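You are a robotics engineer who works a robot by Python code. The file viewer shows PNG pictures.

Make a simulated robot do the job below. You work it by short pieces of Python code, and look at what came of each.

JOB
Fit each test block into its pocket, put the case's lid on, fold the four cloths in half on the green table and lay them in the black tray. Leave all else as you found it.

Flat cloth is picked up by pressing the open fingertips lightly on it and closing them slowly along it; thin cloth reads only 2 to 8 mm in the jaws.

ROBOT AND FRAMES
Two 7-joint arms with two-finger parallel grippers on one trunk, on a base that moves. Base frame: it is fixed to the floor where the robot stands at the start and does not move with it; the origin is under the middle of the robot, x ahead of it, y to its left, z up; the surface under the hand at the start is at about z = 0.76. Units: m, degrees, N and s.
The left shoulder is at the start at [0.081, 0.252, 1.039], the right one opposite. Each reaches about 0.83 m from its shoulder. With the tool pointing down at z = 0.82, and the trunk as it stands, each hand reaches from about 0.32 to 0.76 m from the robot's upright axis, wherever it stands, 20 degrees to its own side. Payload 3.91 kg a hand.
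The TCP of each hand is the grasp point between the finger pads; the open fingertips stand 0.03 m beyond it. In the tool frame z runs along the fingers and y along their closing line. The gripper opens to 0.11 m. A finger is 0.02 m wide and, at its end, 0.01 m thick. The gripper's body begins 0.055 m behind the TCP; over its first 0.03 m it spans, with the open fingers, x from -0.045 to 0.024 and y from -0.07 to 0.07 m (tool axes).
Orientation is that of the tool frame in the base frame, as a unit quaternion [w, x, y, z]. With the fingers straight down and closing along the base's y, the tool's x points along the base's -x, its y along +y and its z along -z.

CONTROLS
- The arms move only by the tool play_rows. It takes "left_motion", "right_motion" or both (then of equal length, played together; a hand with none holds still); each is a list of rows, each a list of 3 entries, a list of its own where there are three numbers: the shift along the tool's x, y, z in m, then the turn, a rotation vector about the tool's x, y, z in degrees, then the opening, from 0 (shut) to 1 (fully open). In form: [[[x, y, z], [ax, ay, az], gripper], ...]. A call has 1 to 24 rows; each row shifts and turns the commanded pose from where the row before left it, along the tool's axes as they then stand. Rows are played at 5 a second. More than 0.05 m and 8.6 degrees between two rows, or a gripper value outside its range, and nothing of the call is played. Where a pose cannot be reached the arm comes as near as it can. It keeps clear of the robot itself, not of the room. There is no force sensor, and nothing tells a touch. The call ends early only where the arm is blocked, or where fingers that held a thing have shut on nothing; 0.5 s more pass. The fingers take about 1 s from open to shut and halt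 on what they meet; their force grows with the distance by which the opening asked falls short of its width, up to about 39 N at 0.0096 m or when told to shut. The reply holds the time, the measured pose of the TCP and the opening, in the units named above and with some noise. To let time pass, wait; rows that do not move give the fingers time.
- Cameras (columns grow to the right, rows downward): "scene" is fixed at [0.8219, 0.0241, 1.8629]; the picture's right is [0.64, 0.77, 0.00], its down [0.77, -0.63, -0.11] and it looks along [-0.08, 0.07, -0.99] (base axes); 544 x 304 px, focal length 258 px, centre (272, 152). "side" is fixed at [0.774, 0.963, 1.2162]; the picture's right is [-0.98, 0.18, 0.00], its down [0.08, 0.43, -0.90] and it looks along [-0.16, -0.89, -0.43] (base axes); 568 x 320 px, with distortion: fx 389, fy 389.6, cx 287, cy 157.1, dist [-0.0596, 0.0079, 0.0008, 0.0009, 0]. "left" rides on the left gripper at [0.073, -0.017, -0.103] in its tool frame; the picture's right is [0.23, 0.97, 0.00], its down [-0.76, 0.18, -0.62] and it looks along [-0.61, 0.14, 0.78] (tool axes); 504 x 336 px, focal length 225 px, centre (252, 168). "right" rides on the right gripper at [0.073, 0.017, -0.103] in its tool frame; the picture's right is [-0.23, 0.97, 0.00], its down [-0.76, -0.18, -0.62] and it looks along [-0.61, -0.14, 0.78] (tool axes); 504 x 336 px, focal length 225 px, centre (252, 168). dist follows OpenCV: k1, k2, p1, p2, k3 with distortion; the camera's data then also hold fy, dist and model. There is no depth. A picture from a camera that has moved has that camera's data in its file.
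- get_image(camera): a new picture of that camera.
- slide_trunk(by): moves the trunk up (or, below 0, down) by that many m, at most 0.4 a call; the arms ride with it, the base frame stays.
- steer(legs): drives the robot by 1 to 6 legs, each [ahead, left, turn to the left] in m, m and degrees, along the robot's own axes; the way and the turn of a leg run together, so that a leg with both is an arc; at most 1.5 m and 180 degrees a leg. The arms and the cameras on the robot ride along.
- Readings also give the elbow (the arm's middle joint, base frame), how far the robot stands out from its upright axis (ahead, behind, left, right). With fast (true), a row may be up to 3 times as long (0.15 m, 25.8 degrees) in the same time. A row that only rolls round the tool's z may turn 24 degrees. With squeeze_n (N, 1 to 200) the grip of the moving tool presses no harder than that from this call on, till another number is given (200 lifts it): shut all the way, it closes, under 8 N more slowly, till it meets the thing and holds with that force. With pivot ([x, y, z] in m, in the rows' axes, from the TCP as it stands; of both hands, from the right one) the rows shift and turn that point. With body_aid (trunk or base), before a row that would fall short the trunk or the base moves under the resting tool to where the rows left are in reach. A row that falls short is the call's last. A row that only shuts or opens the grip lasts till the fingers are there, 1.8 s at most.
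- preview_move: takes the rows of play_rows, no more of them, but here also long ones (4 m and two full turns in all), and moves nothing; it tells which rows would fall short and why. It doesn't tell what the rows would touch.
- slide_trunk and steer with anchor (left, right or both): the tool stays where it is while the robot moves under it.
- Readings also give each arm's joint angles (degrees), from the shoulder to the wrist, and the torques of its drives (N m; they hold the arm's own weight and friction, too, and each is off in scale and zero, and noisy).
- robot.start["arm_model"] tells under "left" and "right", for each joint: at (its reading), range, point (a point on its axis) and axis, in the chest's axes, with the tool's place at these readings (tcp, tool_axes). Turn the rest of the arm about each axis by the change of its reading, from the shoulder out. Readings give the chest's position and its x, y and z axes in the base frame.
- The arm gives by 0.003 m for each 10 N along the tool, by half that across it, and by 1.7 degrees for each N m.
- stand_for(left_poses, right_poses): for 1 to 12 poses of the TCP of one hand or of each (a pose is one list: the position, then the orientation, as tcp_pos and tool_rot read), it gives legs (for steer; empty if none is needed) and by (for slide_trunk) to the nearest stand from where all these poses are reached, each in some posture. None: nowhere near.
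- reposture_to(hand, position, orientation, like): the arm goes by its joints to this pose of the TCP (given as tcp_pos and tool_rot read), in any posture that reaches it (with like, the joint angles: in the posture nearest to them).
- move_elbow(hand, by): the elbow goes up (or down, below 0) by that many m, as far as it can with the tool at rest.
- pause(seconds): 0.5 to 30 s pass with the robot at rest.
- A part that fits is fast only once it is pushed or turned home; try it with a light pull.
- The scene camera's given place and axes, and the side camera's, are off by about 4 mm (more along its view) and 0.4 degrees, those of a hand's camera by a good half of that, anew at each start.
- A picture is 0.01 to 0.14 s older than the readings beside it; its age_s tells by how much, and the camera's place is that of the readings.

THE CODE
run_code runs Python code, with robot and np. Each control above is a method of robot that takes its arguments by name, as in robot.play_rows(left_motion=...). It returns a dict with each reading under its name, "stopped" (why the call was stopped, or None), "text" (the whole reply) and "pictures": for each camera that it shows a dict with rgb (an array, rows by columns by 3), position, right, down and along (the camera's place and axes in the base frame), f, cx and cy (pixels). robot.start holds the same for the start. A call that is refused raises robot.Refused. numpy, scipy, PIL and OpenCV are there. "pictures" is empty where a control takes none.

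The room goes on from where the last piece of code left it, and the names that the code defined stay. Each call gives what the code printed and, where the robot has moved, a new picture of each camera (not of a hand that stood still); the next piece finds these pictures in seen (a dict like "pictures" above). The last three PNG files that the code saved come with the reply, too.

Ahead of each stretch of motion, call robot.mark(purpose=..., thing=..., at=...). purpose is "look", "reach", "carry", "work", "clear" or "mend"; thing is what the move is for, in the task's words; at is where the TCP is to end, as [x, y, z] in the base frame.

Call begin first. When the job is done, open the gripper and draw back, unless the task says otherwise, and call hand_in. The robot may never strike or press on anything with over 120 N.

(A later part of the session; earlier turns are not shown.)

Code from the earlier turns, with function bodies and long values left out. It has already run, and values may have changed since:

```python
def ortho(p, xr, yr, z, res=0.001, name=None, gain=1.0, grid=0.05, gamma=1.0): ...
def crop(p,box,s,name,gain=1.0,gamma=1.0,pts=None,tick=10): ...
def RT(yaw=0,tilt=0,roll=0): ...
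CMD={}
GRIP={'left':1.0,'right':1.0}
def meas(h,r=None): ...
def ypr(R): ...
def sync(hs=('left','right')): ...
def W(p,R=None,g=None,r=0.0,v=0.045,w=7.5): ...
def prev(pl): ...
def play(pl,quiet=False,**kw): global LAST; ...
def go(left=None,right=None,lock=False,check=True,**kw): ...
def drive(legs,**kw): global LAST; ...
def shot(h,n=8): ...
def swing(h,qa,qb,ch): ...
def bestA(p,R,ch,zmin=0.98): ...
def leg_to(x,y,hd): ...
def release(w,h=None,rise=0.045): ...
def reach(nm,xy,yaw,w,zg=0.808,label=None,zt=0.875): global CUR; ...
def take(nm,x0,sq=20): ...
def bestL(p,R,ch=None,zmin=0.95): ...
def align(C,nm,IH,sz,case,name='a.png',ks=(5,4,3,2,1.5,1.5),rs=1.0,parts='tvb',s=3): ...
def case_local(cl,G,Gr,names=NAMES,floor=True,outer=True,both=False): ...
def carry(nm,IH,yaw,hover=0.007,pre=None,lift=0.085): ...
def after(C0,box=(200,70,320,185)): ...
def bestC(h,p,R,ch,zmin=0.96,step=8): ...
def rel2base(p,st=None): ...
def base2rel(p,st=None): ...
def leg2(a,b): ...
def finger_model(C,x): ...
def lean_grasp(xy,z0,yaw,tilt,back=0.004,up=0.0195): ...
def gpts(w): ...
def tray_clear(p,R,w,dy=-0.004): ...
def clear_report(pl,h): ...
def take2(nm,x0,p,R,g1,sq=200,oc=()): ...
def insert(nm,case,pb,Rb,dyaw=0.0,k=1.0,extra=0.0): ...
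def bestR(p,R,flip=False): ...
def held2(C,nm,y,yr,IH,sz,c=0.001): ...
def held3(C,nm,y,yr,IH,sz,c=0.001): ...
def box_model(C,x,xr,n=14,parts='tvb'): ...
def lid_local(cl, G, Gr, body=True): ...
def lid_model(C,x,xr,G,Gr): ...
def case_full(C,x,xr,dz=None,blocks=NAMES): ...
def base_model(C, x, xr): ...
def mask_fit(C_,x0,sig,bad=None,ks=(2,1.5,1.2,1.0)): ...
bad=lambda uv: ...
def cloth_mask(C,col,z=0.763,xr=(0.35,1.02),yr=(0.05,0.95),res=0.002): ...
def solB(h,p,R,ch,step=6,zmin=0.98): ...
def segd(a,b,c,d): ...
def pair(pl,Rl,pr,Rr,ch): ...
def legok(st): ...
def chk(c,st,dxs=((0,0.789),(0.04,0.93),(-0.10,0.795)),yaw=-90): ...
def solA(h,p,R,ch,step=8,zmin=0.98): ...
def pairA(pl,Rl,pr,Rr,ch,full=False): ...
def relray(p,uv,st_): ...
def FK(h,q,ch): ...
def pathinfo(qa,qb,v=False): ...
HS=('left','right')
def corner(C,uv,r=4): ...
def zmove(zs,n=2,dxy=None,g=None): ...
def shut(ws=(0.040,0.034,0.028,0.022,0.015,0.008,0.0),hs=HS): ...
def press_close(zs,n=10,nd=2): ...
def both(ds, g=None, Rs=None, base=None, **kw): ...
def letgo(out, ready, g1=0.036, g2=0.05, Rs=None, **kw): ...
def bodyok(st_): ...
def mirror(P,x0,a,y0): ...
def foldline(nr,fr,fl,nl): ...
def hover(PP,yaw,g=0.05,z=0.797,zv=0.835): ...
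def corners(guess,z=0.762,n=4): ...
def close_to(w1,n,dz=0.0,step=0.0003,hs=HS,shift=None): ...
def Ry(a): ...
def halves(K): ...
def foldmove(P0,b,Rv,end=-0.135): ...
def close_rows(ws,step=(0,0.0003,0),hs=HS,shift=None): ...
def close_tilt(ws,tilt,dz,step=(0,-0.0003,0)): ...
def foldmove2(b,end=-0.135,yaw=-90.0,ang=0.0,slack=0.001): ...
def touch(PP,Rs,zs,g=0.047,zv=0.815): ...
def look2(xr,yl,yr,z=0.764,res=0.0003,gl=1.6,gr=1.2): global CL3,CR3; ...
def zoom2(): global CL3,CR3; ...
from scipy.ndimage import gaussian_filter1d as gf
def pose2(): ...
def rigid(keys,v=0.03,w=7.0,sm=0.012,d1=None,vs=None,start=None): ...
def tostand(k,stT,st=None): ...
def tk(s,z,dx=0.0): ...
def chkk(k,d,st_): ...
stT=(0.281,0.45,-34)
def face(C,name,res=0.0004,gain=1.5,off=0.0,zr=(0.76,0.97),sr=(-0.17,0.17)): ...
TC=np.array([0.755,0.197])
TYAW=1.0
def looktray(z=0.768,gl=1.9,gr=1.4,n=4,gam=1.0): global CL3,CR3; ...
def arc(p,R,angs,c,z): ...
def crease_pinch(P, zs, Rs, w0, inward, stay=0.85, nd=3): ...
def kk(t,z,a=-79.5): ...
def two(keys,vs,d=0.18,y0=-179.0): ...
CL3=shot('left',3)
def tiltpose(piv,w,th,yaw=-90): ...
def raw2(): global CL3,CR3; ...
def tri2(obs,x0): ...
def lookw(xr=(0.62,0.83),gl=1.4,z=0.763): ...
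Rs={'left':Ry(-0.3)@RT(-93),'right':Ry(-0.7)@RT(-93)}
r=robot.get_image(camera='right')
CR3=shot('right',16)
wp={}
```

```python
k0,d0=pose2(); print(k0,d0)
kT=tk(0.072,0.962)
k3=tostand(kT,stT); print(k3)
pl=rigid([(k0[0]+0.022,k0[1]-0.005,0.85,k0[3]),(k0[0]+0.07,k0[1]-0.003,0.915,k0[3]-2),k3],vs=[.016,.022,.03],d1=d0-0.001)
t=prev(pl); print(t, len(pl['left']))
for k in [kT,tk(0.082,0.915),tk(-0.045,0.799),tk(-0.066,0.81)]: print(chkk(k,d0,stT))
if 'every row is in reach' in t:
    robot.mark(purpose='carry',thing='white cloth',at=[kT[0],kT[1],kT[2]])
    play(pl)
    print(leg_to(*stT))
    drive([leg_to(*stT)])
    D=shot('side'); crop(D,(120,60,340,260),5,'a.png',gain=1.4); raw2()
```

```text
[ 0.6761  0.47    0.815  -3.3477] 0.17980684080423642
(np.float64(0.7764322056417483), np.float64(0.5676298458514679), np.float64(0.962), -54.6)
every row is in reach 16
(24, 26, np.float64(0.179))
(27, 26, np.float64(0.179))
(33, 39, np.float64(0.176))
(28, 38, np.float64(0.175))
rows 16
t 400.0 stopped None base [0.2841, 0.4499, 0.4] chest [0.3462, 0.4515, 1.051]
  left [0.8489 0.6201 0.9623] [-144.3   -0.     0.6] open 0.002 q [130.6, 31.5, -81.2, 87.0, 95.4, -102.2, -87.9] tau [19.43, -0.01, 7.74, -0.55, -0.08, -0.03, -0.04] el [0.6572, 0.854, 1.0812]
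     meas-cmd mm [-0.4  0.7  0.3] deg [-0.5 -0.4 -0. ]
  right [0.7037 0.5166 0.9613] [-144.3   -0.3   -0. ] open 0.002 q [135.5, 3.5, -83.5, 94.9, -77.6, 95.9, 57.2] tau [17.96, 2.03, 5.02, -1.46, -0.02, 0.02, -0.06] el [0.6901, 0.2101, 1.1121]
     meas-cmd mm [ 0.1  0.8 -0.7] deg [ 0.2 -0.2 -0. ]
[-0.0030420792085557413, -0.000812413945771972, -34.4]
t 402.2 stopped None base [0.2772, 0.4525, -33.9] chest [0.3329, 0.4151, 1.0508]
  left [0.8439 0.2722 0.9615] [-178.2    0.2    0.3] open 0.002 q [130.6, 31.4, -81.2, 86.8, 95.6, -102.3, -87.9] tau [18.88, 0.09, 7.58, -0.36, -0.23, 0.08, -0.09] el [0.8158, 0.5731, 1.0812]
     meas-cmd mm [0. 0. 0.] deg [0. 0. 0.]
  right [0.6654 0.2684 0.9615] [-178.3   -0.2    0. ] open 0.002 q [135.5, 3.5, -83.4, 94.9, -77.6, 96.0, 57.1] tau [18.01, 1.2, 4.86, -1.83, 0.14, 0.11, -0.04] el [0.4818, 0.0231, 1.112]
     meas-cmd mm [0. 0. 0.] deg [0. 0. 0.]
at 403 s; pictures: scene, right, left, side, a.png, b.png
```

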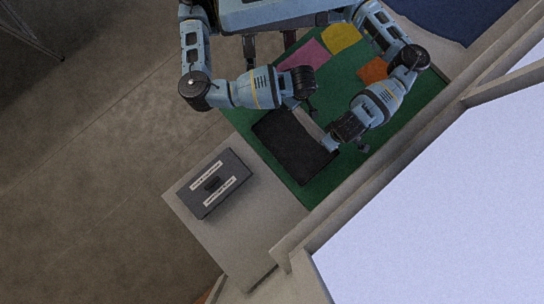

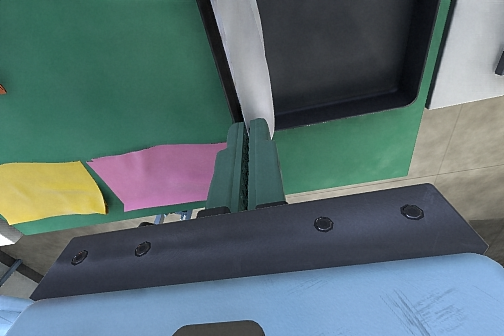

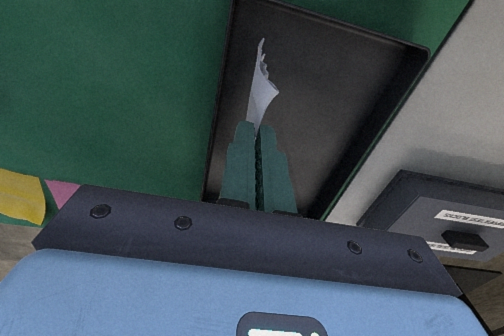

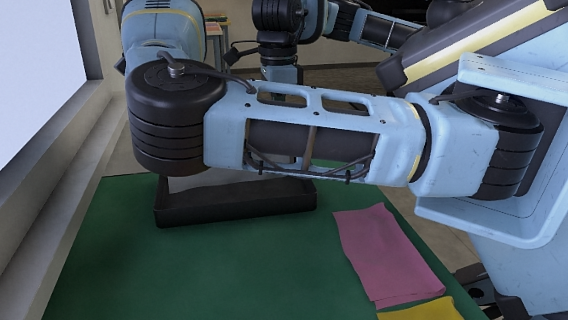

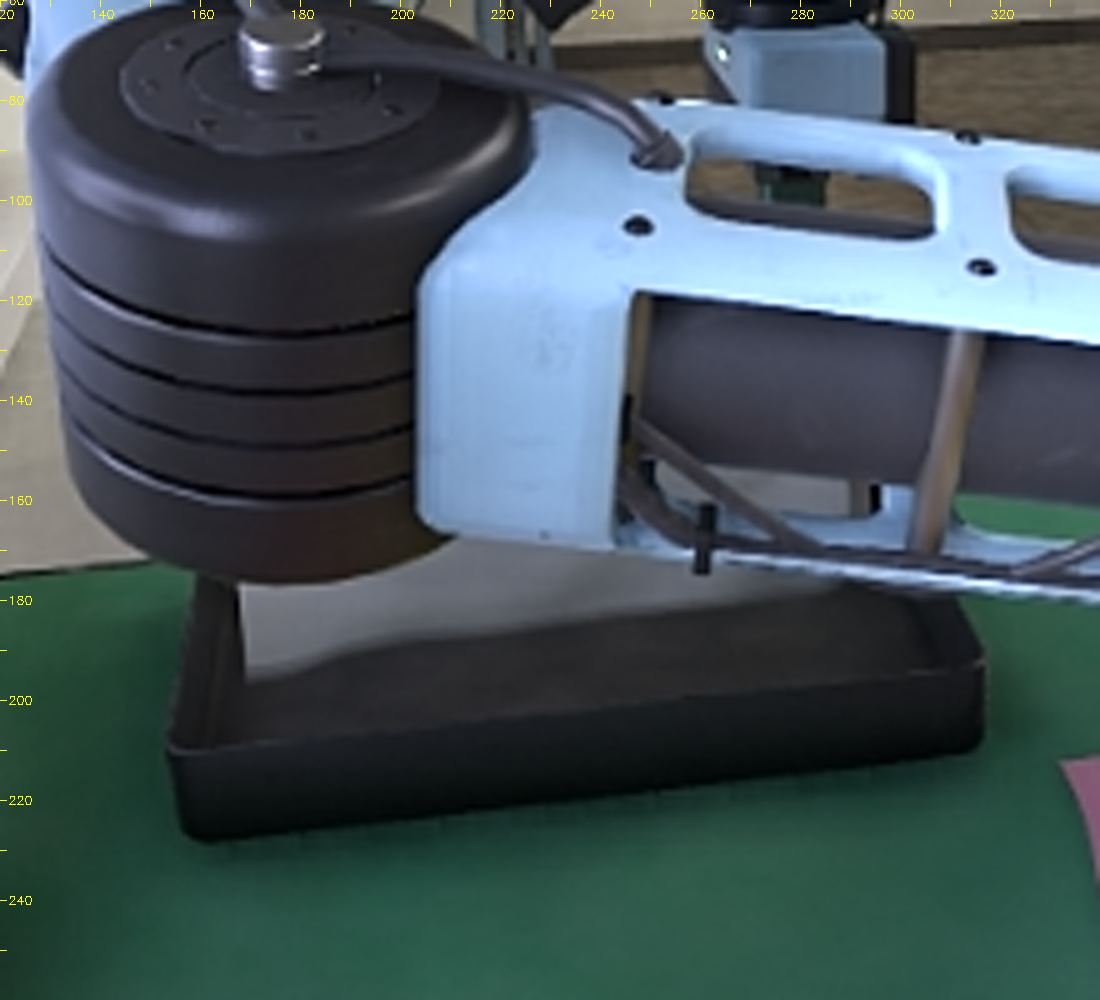

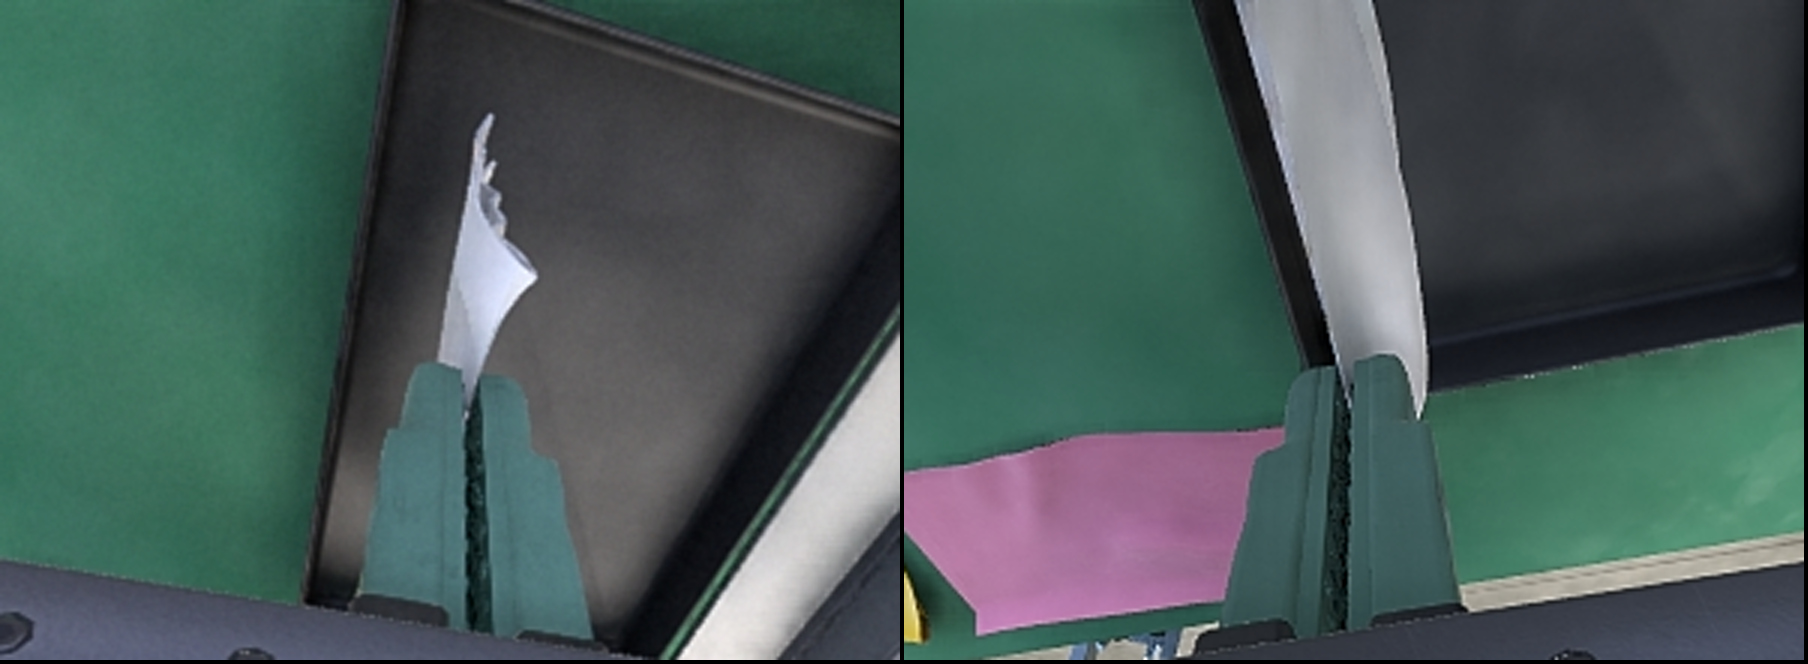

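```python
face(D,'a.png',gain=1.8,zr=(0.78,0.95))
def flatten():
    sync()
    zz=(CMD['left'][0][2]+CMD['right'][0][2])/2
    for h in HS:
        p,R=CMD[h]; 
        # keep the true command as the reference for relative rows, rigid() flattens the orientation itself
    return pose2()
print(pose2(), {h:ypr(CMD[h][1]) for h in HS})
pl=rigid([tk(0.082,0.925),tk(0.064,0.903),tk(-0.032,0.809),tk(-0.044,0.799)],vs=[.016,.016,.02,.012])
print([np.round(a[0],3).tolist() for a in pl['right']]); print(prev(pl))
```

```text
(array([  0.7547,   0.2703,   0.9615, -88.7804]), np.float64(0.17854044359752216)) {'left': array([-178.1674,    0.2346,    0.34  ]), 'right': array([-178.2812,   -0.2291,    0.0034])}
[[0.665, 0.27, 0.957], [0.665, 0.273, 0.944], [0.665, 0.275, 0.93], [0.664, 0.27, 0.916], [0.665, 0.259, 0.903], [0.665, 0.246, 0.89], [0.665, 0.232, 0.876], [0.665, 0.217, 0.862], [0.666, 0.203, 0.848], [0.666, 0.189, 0.834], [0.666, 0.175, 0.82], [0.666, 0.162, 0.808], [0.666, 0.154, 0.801], [0.667, 0.151, 0.799]]
every row is in reach
at 403 s; pictures: scene, side, a.png
```

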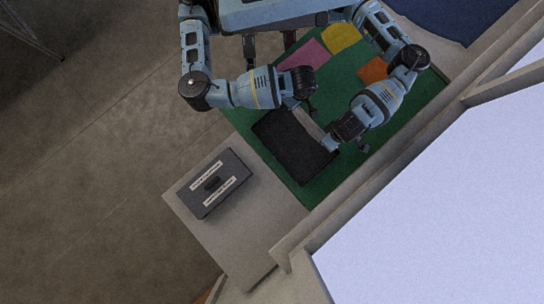

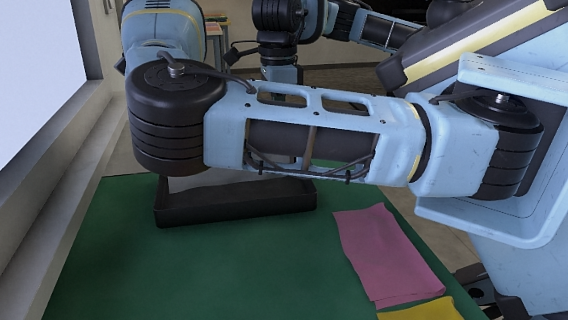

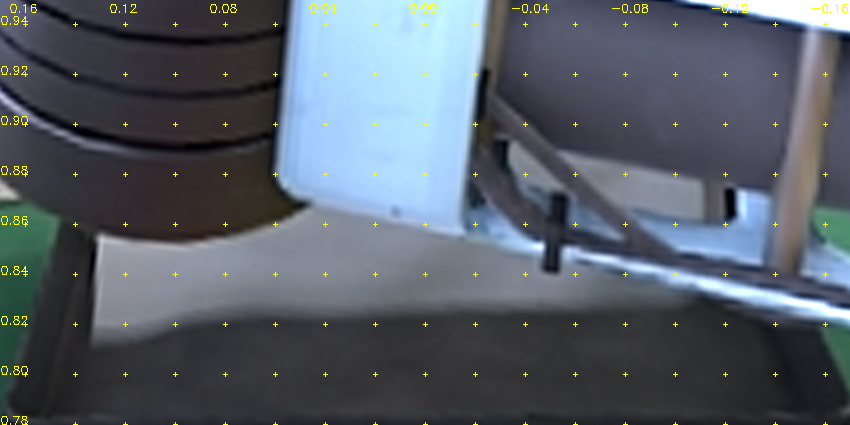

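```python
robot.mark(purpose='carry',thing='white cloth',at=pl['right'][-1][0].tolist())
play(pl)
looktray(n=4); raw2()
```

```text
rows 14
t 406.3 stopped None base [0.2771, 0.4525, -33.9] chest [0.3322, 0.4157, 1.0524]
  left [0.8439 0.1545 0.8008] [-178.2   -0.3    0. ] open 0.002 q [116.9, 10.3, -87.4, 59.9, 83.4, -88.0, -94.8] tau [20.39, 0.36, 6.01, 0.37, -0.22, 0.13, -0.04] el [0.778, 0.4559, 1.005]
     meas-cmd mm [-1.1 -0.1  1.8] deg [ 0.  -0.3  0.2]
  right [0.6659 0.1516 0.8002] [-178.6   -0.2    0. ] open 0.002 q [120.7, 18.4, -95.4, 98.2, -93.6, 84.0, 44.7] tau [18.48, 0.26, 4.5, 0.29, 0.03, 0.11, 0.03] el [0.4319, -0.0479, 1.023]
     meas-cmd mm [-0.6  0.2  1.2] deg [ 0.  -0.2 -0.1]
at 406 s; pictures: scene, right, left, side, c.png, b.png
```

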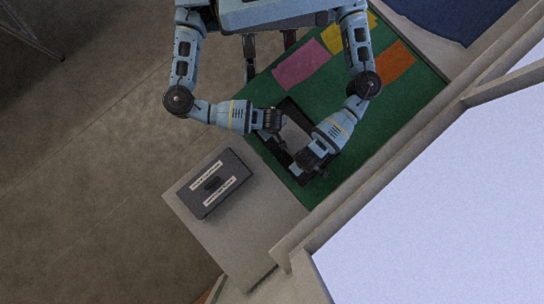

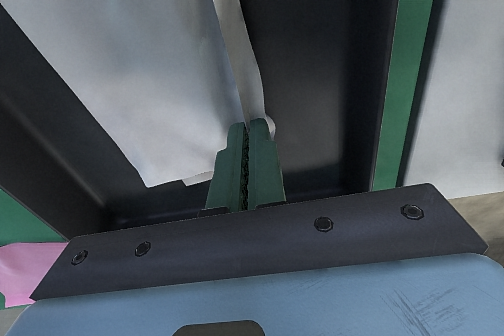

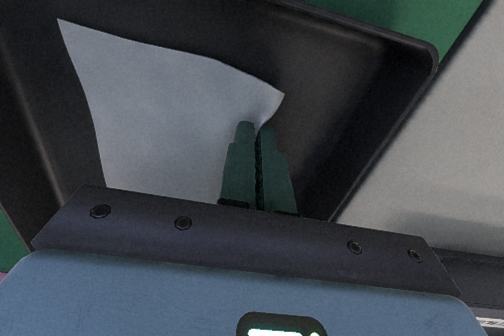

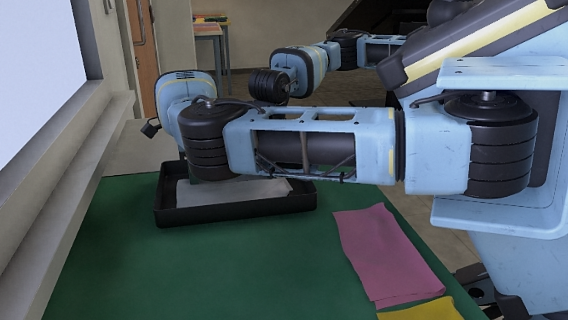

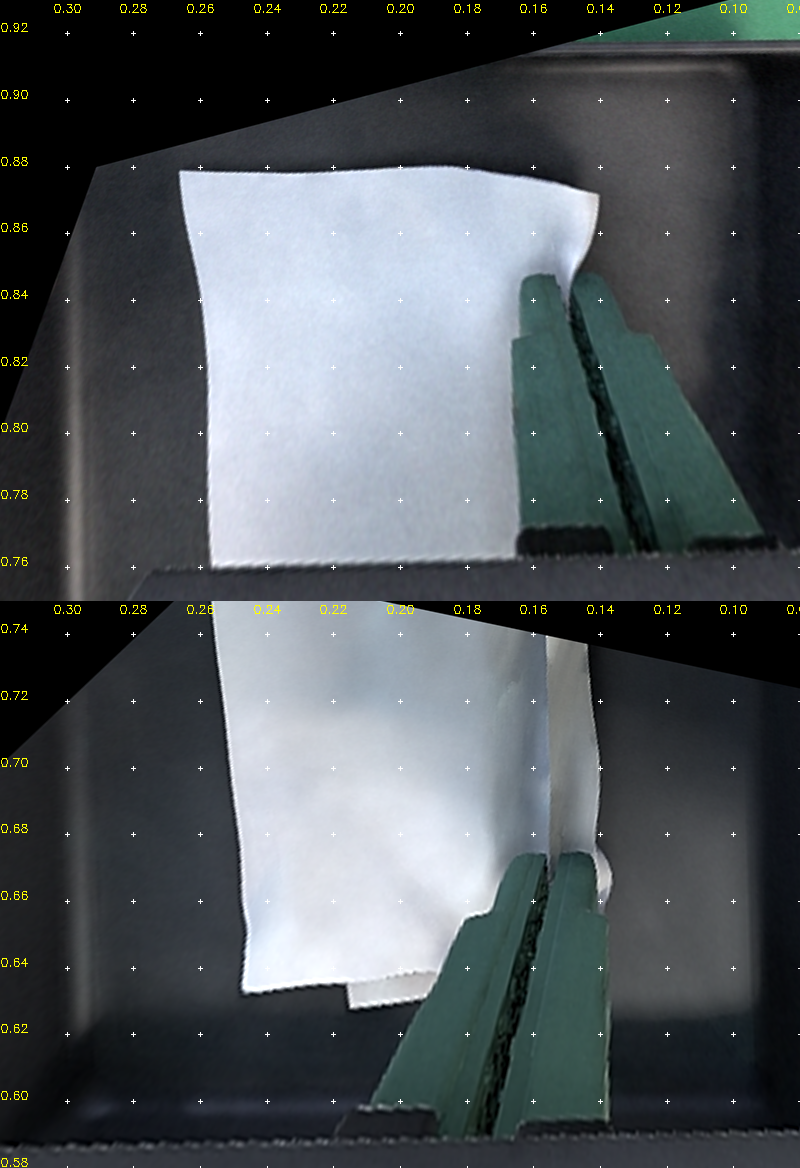

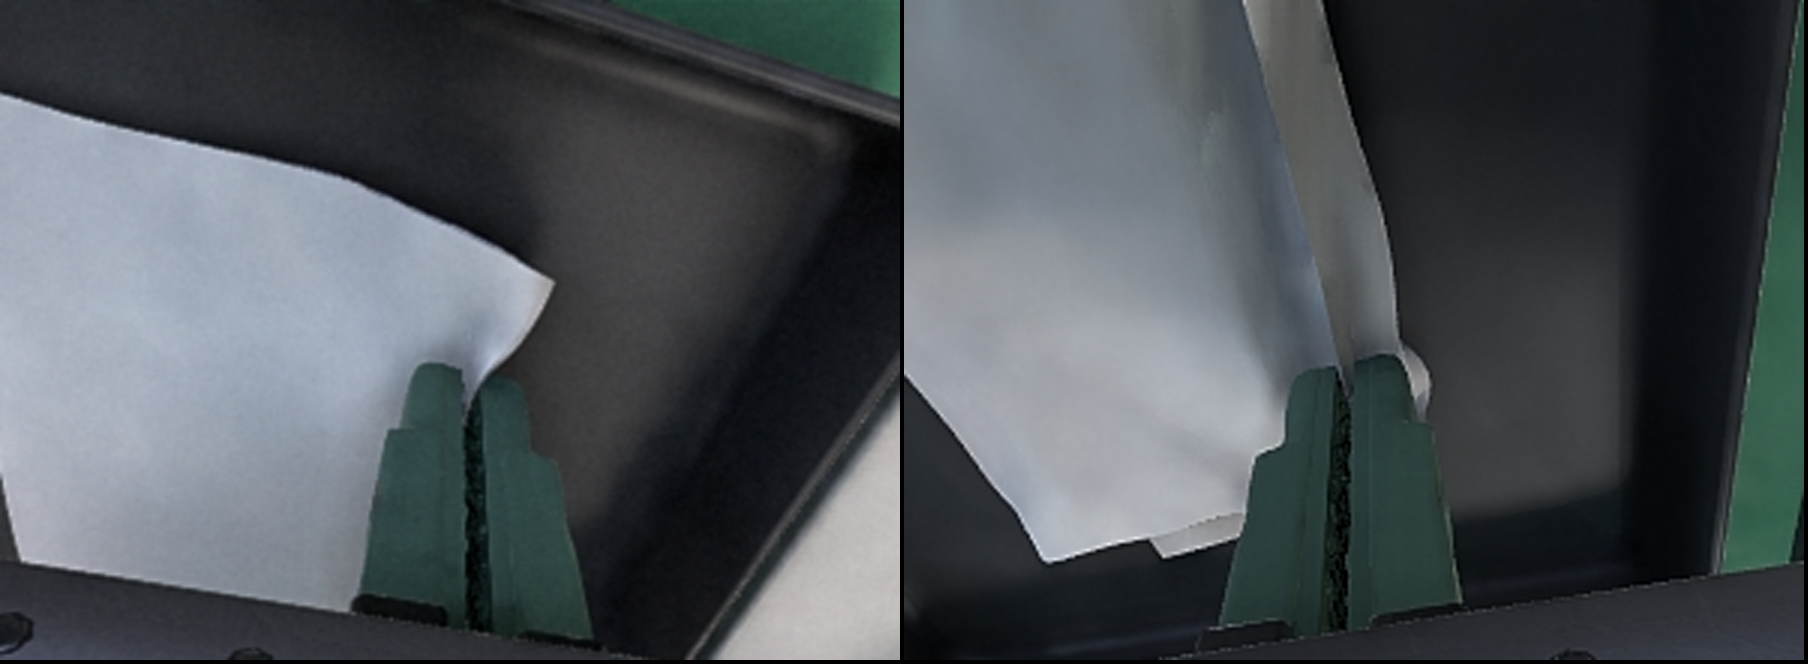

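```python
D=shot('side',16); crop(D,(165,165,305,215),10,'a.png',gain=1.8)
crop(CL3,(40,0,300,200),5,'b.png',gain=1.9,gamma=2.0)
S=shot('scene',12); ortho(S,(0.58,0.93),(0.06,0.33),0.768,res=0.0005,name='c.png',gain=1.8,grid=0.02)
```

```text
at 406 s; pictures: a.png, b.png, c.png
```

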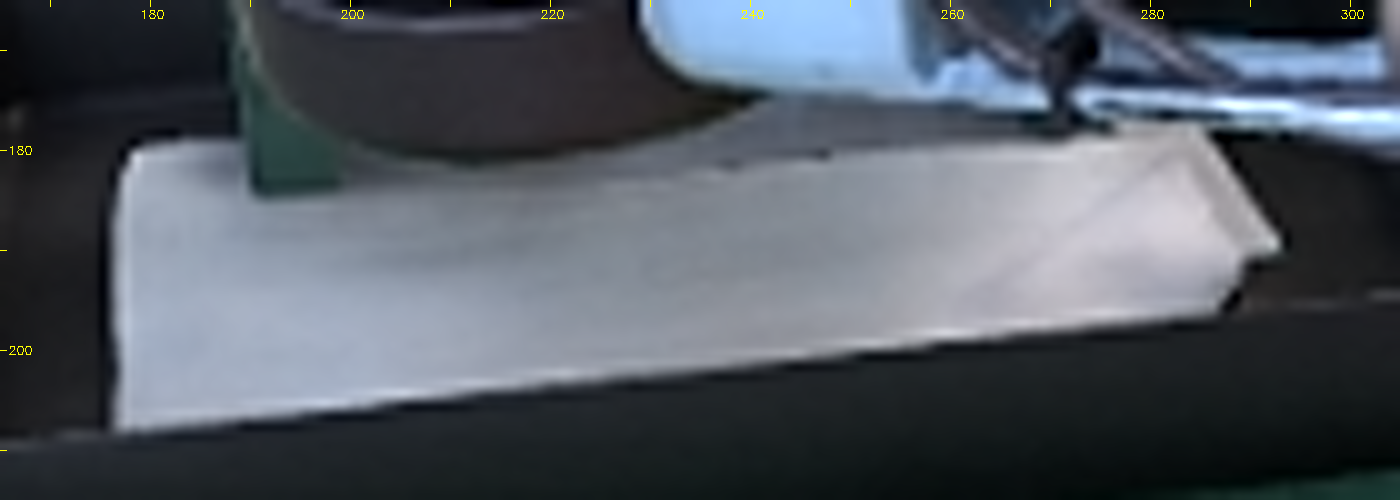

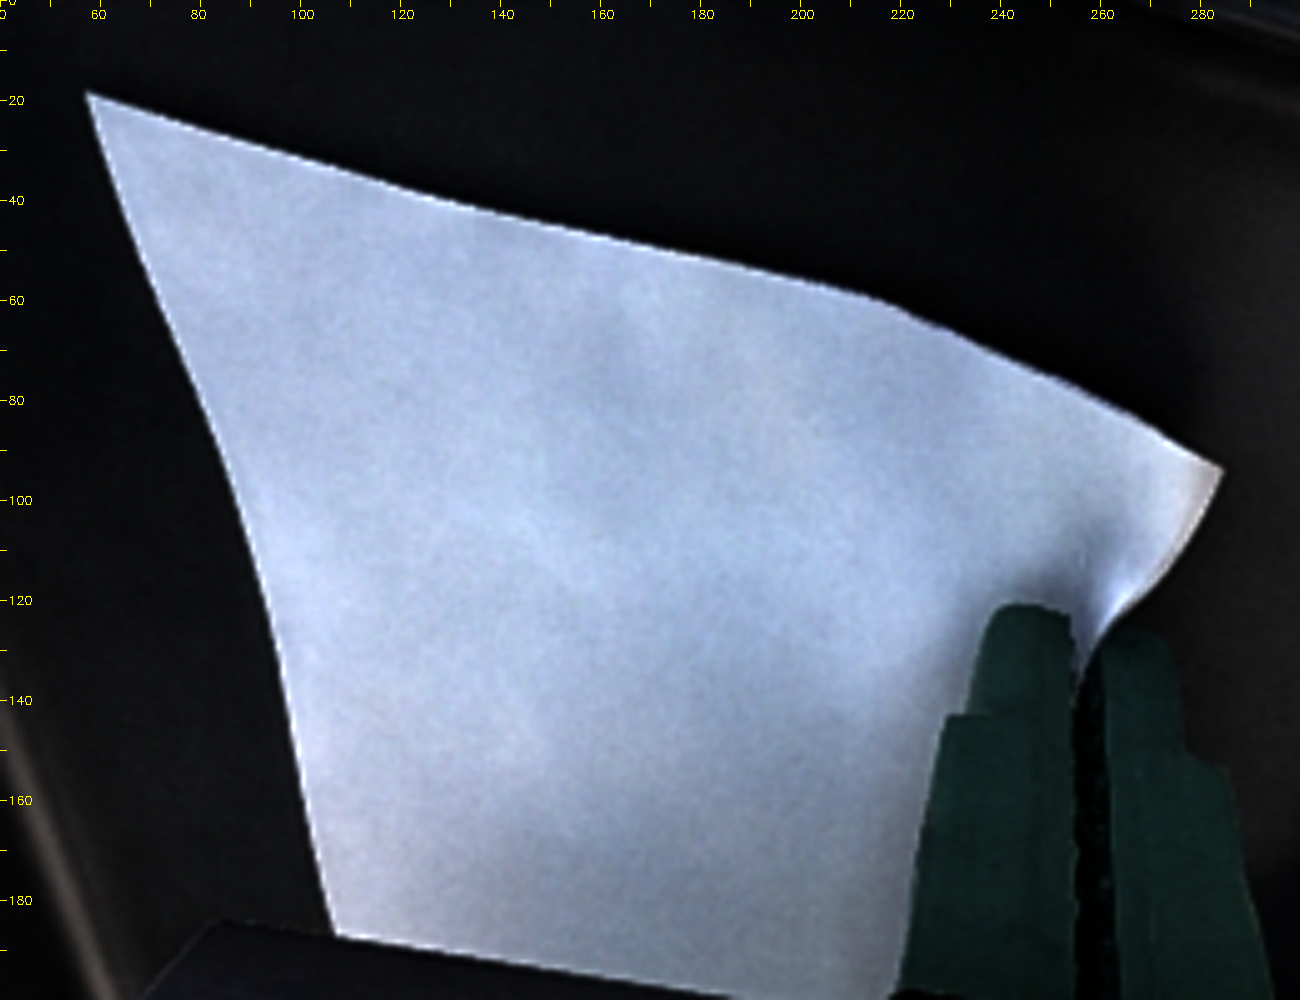

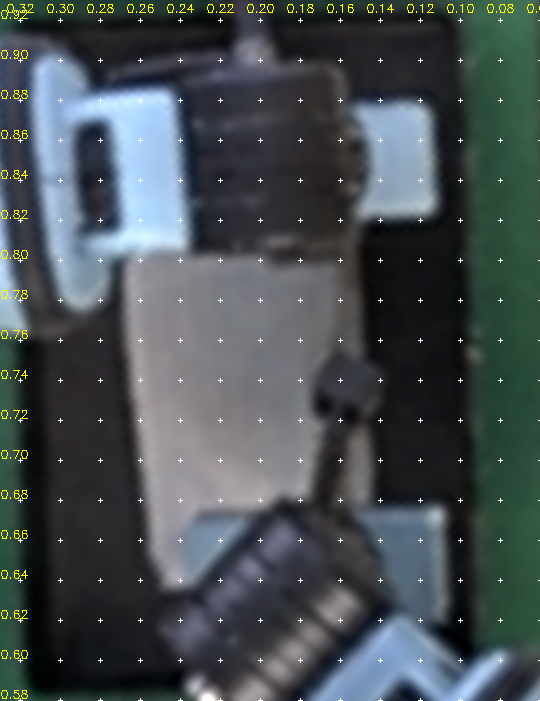

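```python
pl=rigid([tk(-0.050,0.824),tk(-0.068,0.824),tk(-0.073,0.7995)],vs=[.012,.010,.010])
print([np.round(a[0],3).tolist() for a in pl['right']]); t=prev(pl); print(t)
if 'every row is in reach' in t:
    robot.mark(purpose='carry',thing='white cloth',at=pl['right'][-1][0].tolist())
    play(pl); looktray(n=4); raw2()
```

```text
[[0.667, 0.151, 0.802], [0.667, 0.149, 0.81], [0.667, 0.145, 0.819], [0.667, 0.139, 0.823], [0.667, 0.131, 0.823], [0.667, 0.126, 0.817], [0.667, 0.124, 0.809], [0.667, 0.123, 0.802], [0.667, 0.122, 0.8]]
every row is in reach
rows 9
t 408.5 stopped None base [0.2771, 0.4525, -33.9] chest [0.3322, 0.4156, 1.0524]
  left [0.8444 0.1248 0.8009] [-178.6   -0.2    0.1] open 0.002 q [116.9, 3.2, -86.4, 48.3, 82.7, -87.9, -99.7] tau [21.71, 0.58, 4.94, 0.33, -0.22, 0.02, -0.02] el [0.7558, 0.42, 1.0048]
     meas-cmd mm [-1.1 -0.8  1.4] deg [-0.1 -0.2 -0.2]
  right [0.667  0.1228 0.7999] [-178.6   -0.2    0. ] open 0.002 q [120.5, 21.4, -95.0, 96.9, -93.6, 84.1, 40.5] tau [18.81, -0.66, 4.62, -0.41, -0.06, 0.11, -0.02] el [0.419, -0.0592, 1.0219]
     meas-cmd mm [-0.   0.3  0.4] deg [ 0.  -0.2 -0.1]
at 409 s; pictures: scene, right, left, side, c.png, b.png
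```

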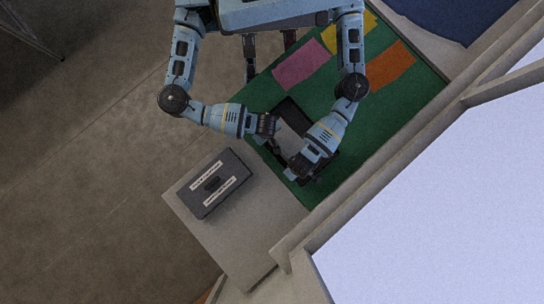

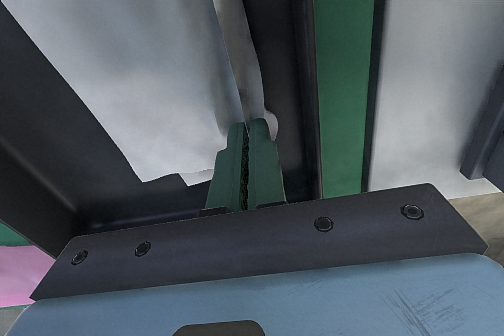

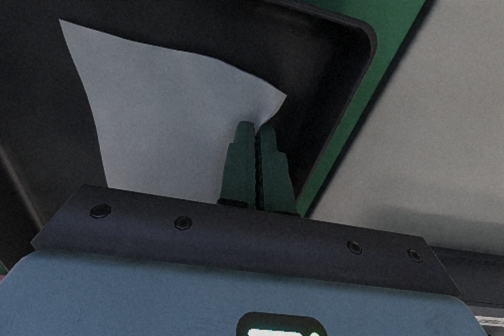

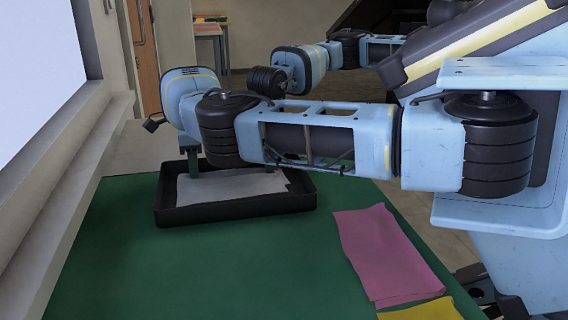

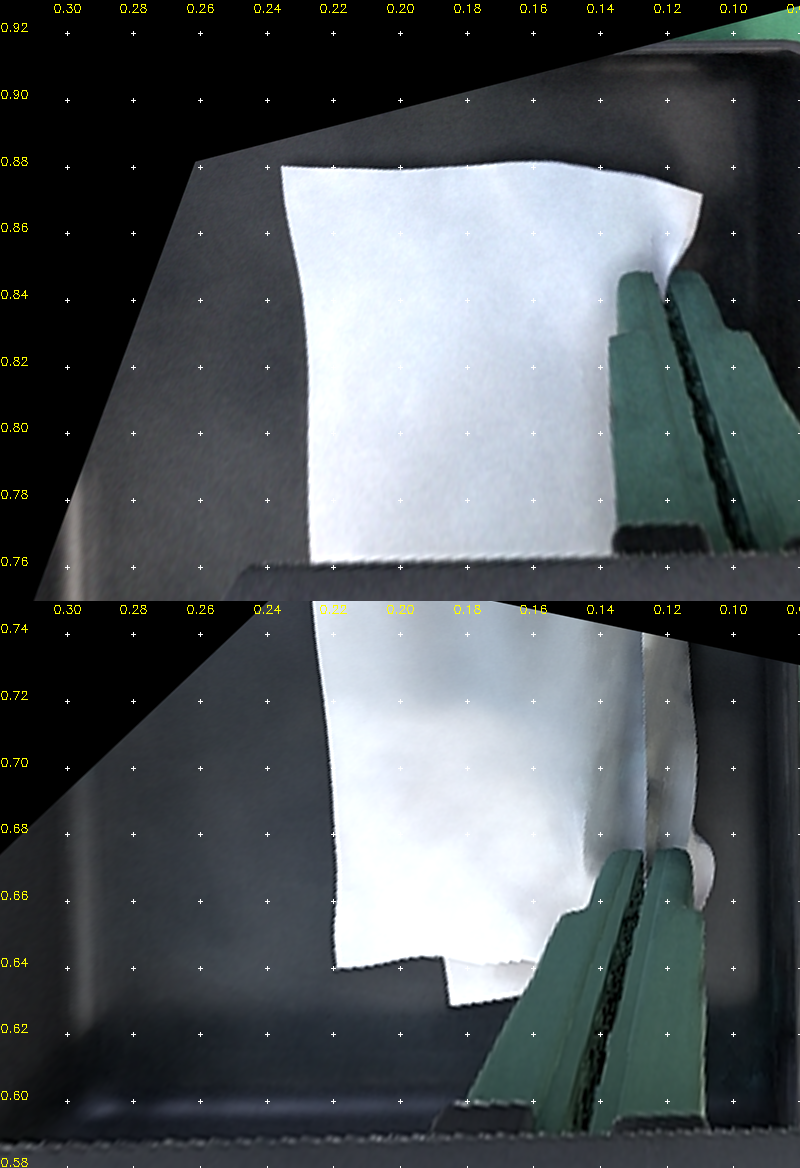

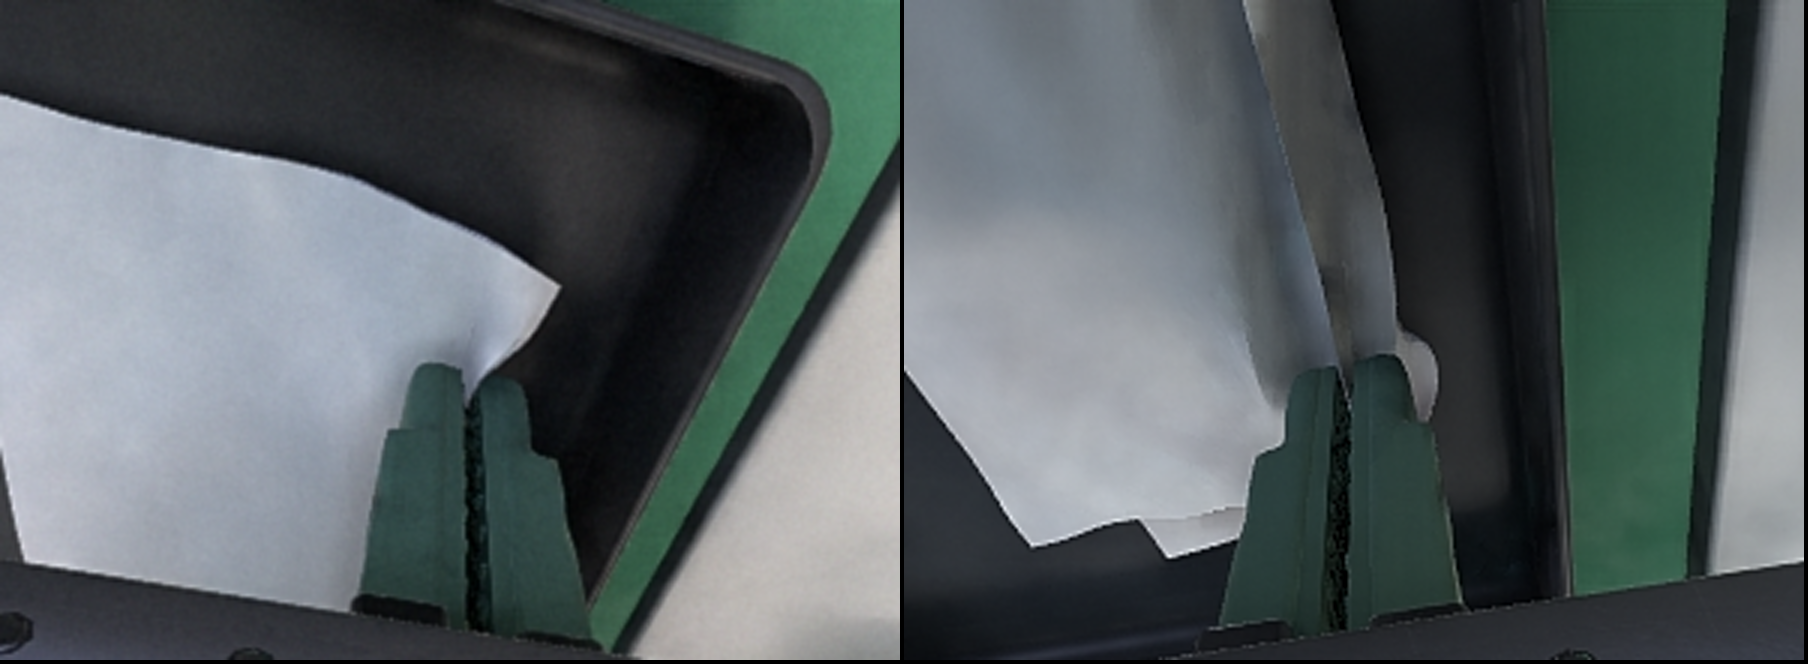

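```python
from scipy.spatial.transform import Rotation as Rot_
def tiltR(ang,tilt):
    a=np.radians(ang); n=np.array([np.cos(a),np.sin(a),0]); ax=np.array([n[1],-n[0],0])
    return Rot_.from_rotvec(ax*np.radians(tilt)).as_matrix()
TILT=0.0
def rigid2(keys,vs,w=7.0,d1=None,sm=0.6):
    # keys: (cx,cy,z,ang,tilt); position = fingertips + 0.03 up; tilt>0: fingers point to the side that faced +x at ang 0
    tips={h:CMD[h][0]+0.03*CMD[h][1][:,2]+[0,0,0.03] for h in HS}; c=(tips['left']+tips['right'])/2; v=(tips['left']-tips['right']); d0=np.linalg.norm(v[:2]); a0=np.degrees(np.arctan2(-v[0],v[1]))
    d1=d0 if d1 is None else d1
    y0={h:ypr(tiltR(a0,-TILT)@CMD[h][1])[0] for h in HS}
    K=np.array([list(c)+[a0,TILT]]+[list(k) for k in keys],float)
    seg=[max((np.linalg.norm(b[:3]-a[:3])+0.5*np.radians(abs(b[3]-a[3]))*d0/2)/vv,np.hypot(b[3]-a[3],b[4]-a[4])/w) for a,b,vv in zip(K[:-1],K[1:],vs)]
    T_=np.r_[0,np.cumsum(seg)]; tt=np.arange(-3.5,T_[-1]+3.5,0.02)
    P=np.stack([gf(np.interp(tt,T_,K[:,i]),sm/0.02,mode='nearest') for i in range(5)],1)
    N=int(np.ceil(T_[-1]+1.8)); ts=np.linspace(-0.9,T_[-1]+0.9,N+1)[1:]
    Q=np.stack([np.interp(ts,tt,P[:,i]) for i in range(5)],1); Q[-1]=K[-1]
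    pl={h:[] for h in HS}
    for i,q in enumerate(Q):
        u=np.array([-np.sin(np.radians(q[3])),np.cos(np.radians(q[3])),0]); f=min(1,(i+1)/4); d=d0+(d1-d0)*f
        for h,s in(('left',1),('right',-1)):
            R=tiltR(q[3],q[4])@RT(y0[h]+q[3]-a0)
            pl[h].append((q[:3]+s*u*d/2+[0,0,s*v[2]/2*(1-f)]-[0,0,0.03]-0.03*R[:,2],R,GRIP[h]))
    return pl
pl=rigid2([tk(-0.060,0.85)+(0,),tk(-0.048,0.90)+(0,),tk(-0.062,0.935)+(0,)],vs=[.016,.018,.014])
print([np.round(a[0],3).tolist() for a in pl['right']]); t=prev(pl); print(t)
if 'every row is in reach' in t:
    robot.mark(purpose='mend',thing='white cloth',at=pl['right'][-1][0].tolist())
    play(pl); raw2(); D=shot('side',12); face(D,'a.png',gain=1.8,zr=(0.77,0.93))
    HANG=(CL3,CR3,D)
```

```text
[[0.667, 0.124, 0.804], [0.667, 0.127, 0.816], [0.667, 0.13, 0.83], [0.667, 0.134, 0.846], [0.667, 0.138, 0.862], [0.667, 0.142, 0.878], [0.667, 0.145, 0.895], [0.667, 0.143, 0.909], [0.667, 0.139, 0.921], [0.667, 0.135, 0.931], [0.667, 0.133, 0.935]]
every row is in reach
rows 11
t 411.2 stopped None base [0.2771, 0.4525, -33.9] chest [0.3321, 0.4154, 1.0536]
  left [0.8442 0.137  0.9359] [-178.6   -0.1    0.1] open 0.002 q [128.7, 5.3, -82.9, 51.4, 89.3, -99.1, -98.4] tau [21.96, 0.94, 5.55, 0.26, -0.33, 0.07, -0.02] el [0.763, 0.4307, 1.0769]
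     meas-cmd mm [-1.1  0.4  0.9] deg [-0.1 -0.1 -0.2]
  right [0.6662 0.1341 0.9355] [-178.7   -0.1   -0.1] open 0.002 q [132.3, 20.2, -87.0, 96.3, -81.1, 94.9, 41.5] tau [19.52, -0.35, 4.91, -1.51, 0.03, 0.13, -0.06] el [0.4211, -0.0529, 1.0941]
     meas-cmd mm [-0.6  0.6  0.5] deg [ 0.1 -0.1 -0.2]
at 413 s; pictures: scene, right, left, side, b.png, a.png
```

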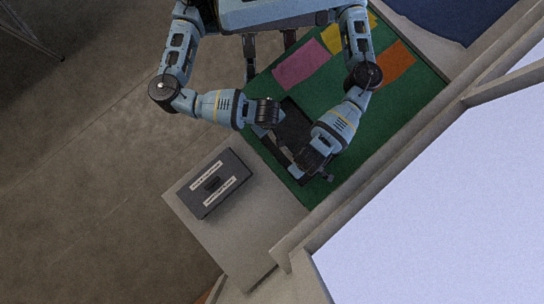

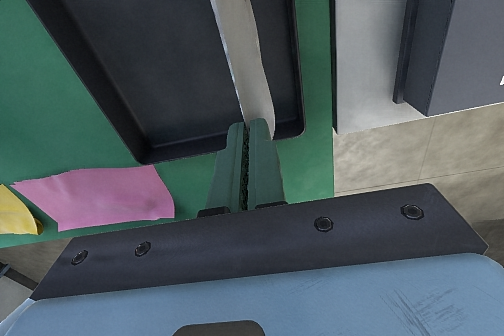

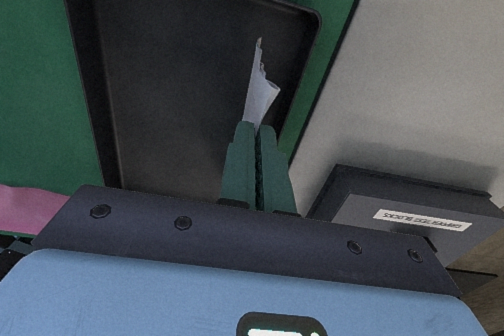

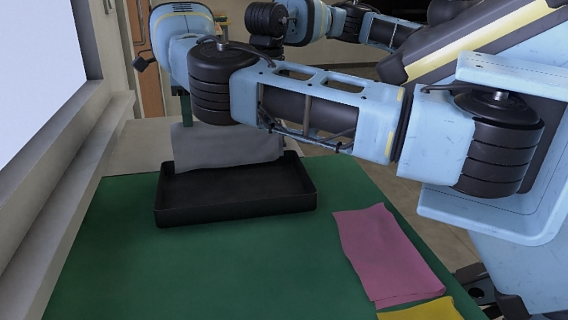

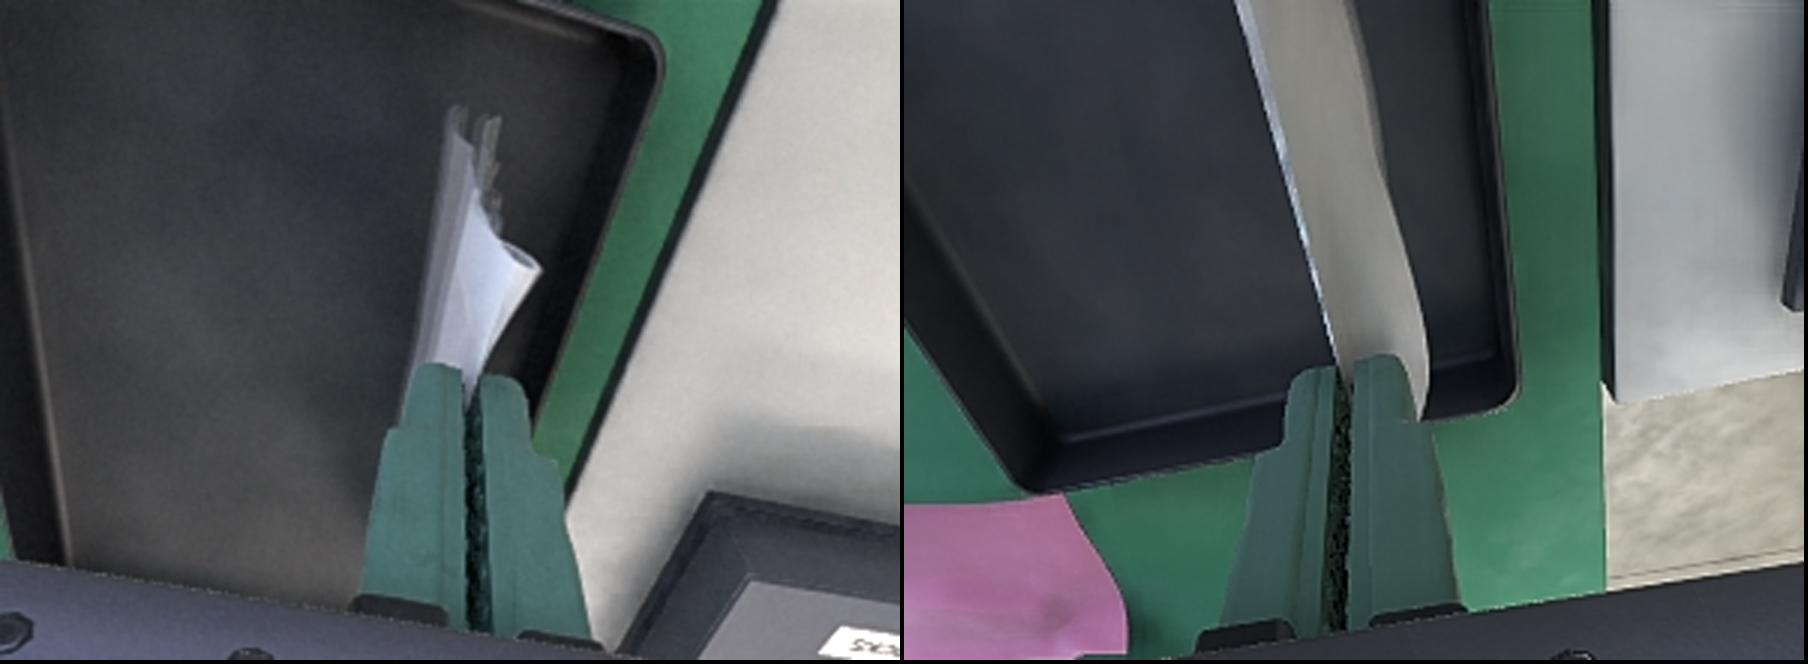

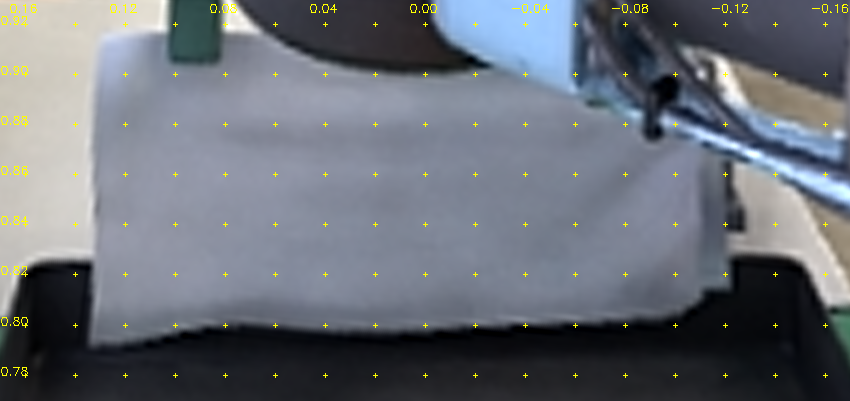

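```python
pl=rigid2([tk(-0.066,0.918)+(0,),tk(-0.036,0.888)+(4,),tk(0.002,0.862)+(9,),tk(0.046,0.816)+(15,),tk(0.056,0.804)+(16,)],vs=[.012,.015,.018,.018,.012])
print([np.round(a[0],3).tolist() for a in pl['right']]); t=prev(pl); print(t)
if 'every row is in reach' in t:
    robot.mark(purpose='carry',thing='white cloth',at=pl['right'][-1][0].tolist())
    play(pl); TILT=16.0; looktray(n=4); raw2()
```

```text
[[0.667, 0.133, 0.932], [0.667, 0.132, 0.923], [0.667, 0.136, 0.912], [0.667, 0.146, 0.902], [0.666, 0.158, 0.892], [0.666, 0.171, 0.882], [0.666, 0.186, 0.872], [0.666, 0.201, 0.861], [0.665, 0.214, 0.849], [0.665, 0.227, 0.837], [0.665, 0.24, 0.824], [0.665, 0.251, 0.813], [0.665, 0.257, 0.805], [0.665, 0.26, 0.803]]
every row is in reach
rows 14
t 415.9 stopped None base [0.2771, 0.4525, -33.9] chest [0.3321, 0.4154, 1.0527]
  left [0.8426 0.2626 0.8036] [-178.6   -0.    15.9] open 0.002 q [111.6, 39.7, -83.1, 97.3, 80.3, -74.6, -87.6] tau [17.8, 1.31, 8.02, 1.22, -0.26, 0.3, -0.12] el [0.8159, 0.622, 0.989]
     meas-cmd mm [-0.5 -0.2  0.8] deg [ 0.1 -0.2 -0.2]
  right [0.6645 0.2595 0.8032] [-178.4    0.4   15.9] open 0.002 q [125.6, -3.4, -101.5, 95.2, -95.8, 92.6, 63.4] tau [17.66, 0.88, 4.79, -0.61, -0.04, 0.22, -0.09] el [0.5071, 0.0529, 1.0479]
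     meas-cmd mm [-0.1 -0.2  0.4] deg [0.1 0.3 0.1]
at 416 s; pictures: scene, right, left, side, c.png, b.png
```

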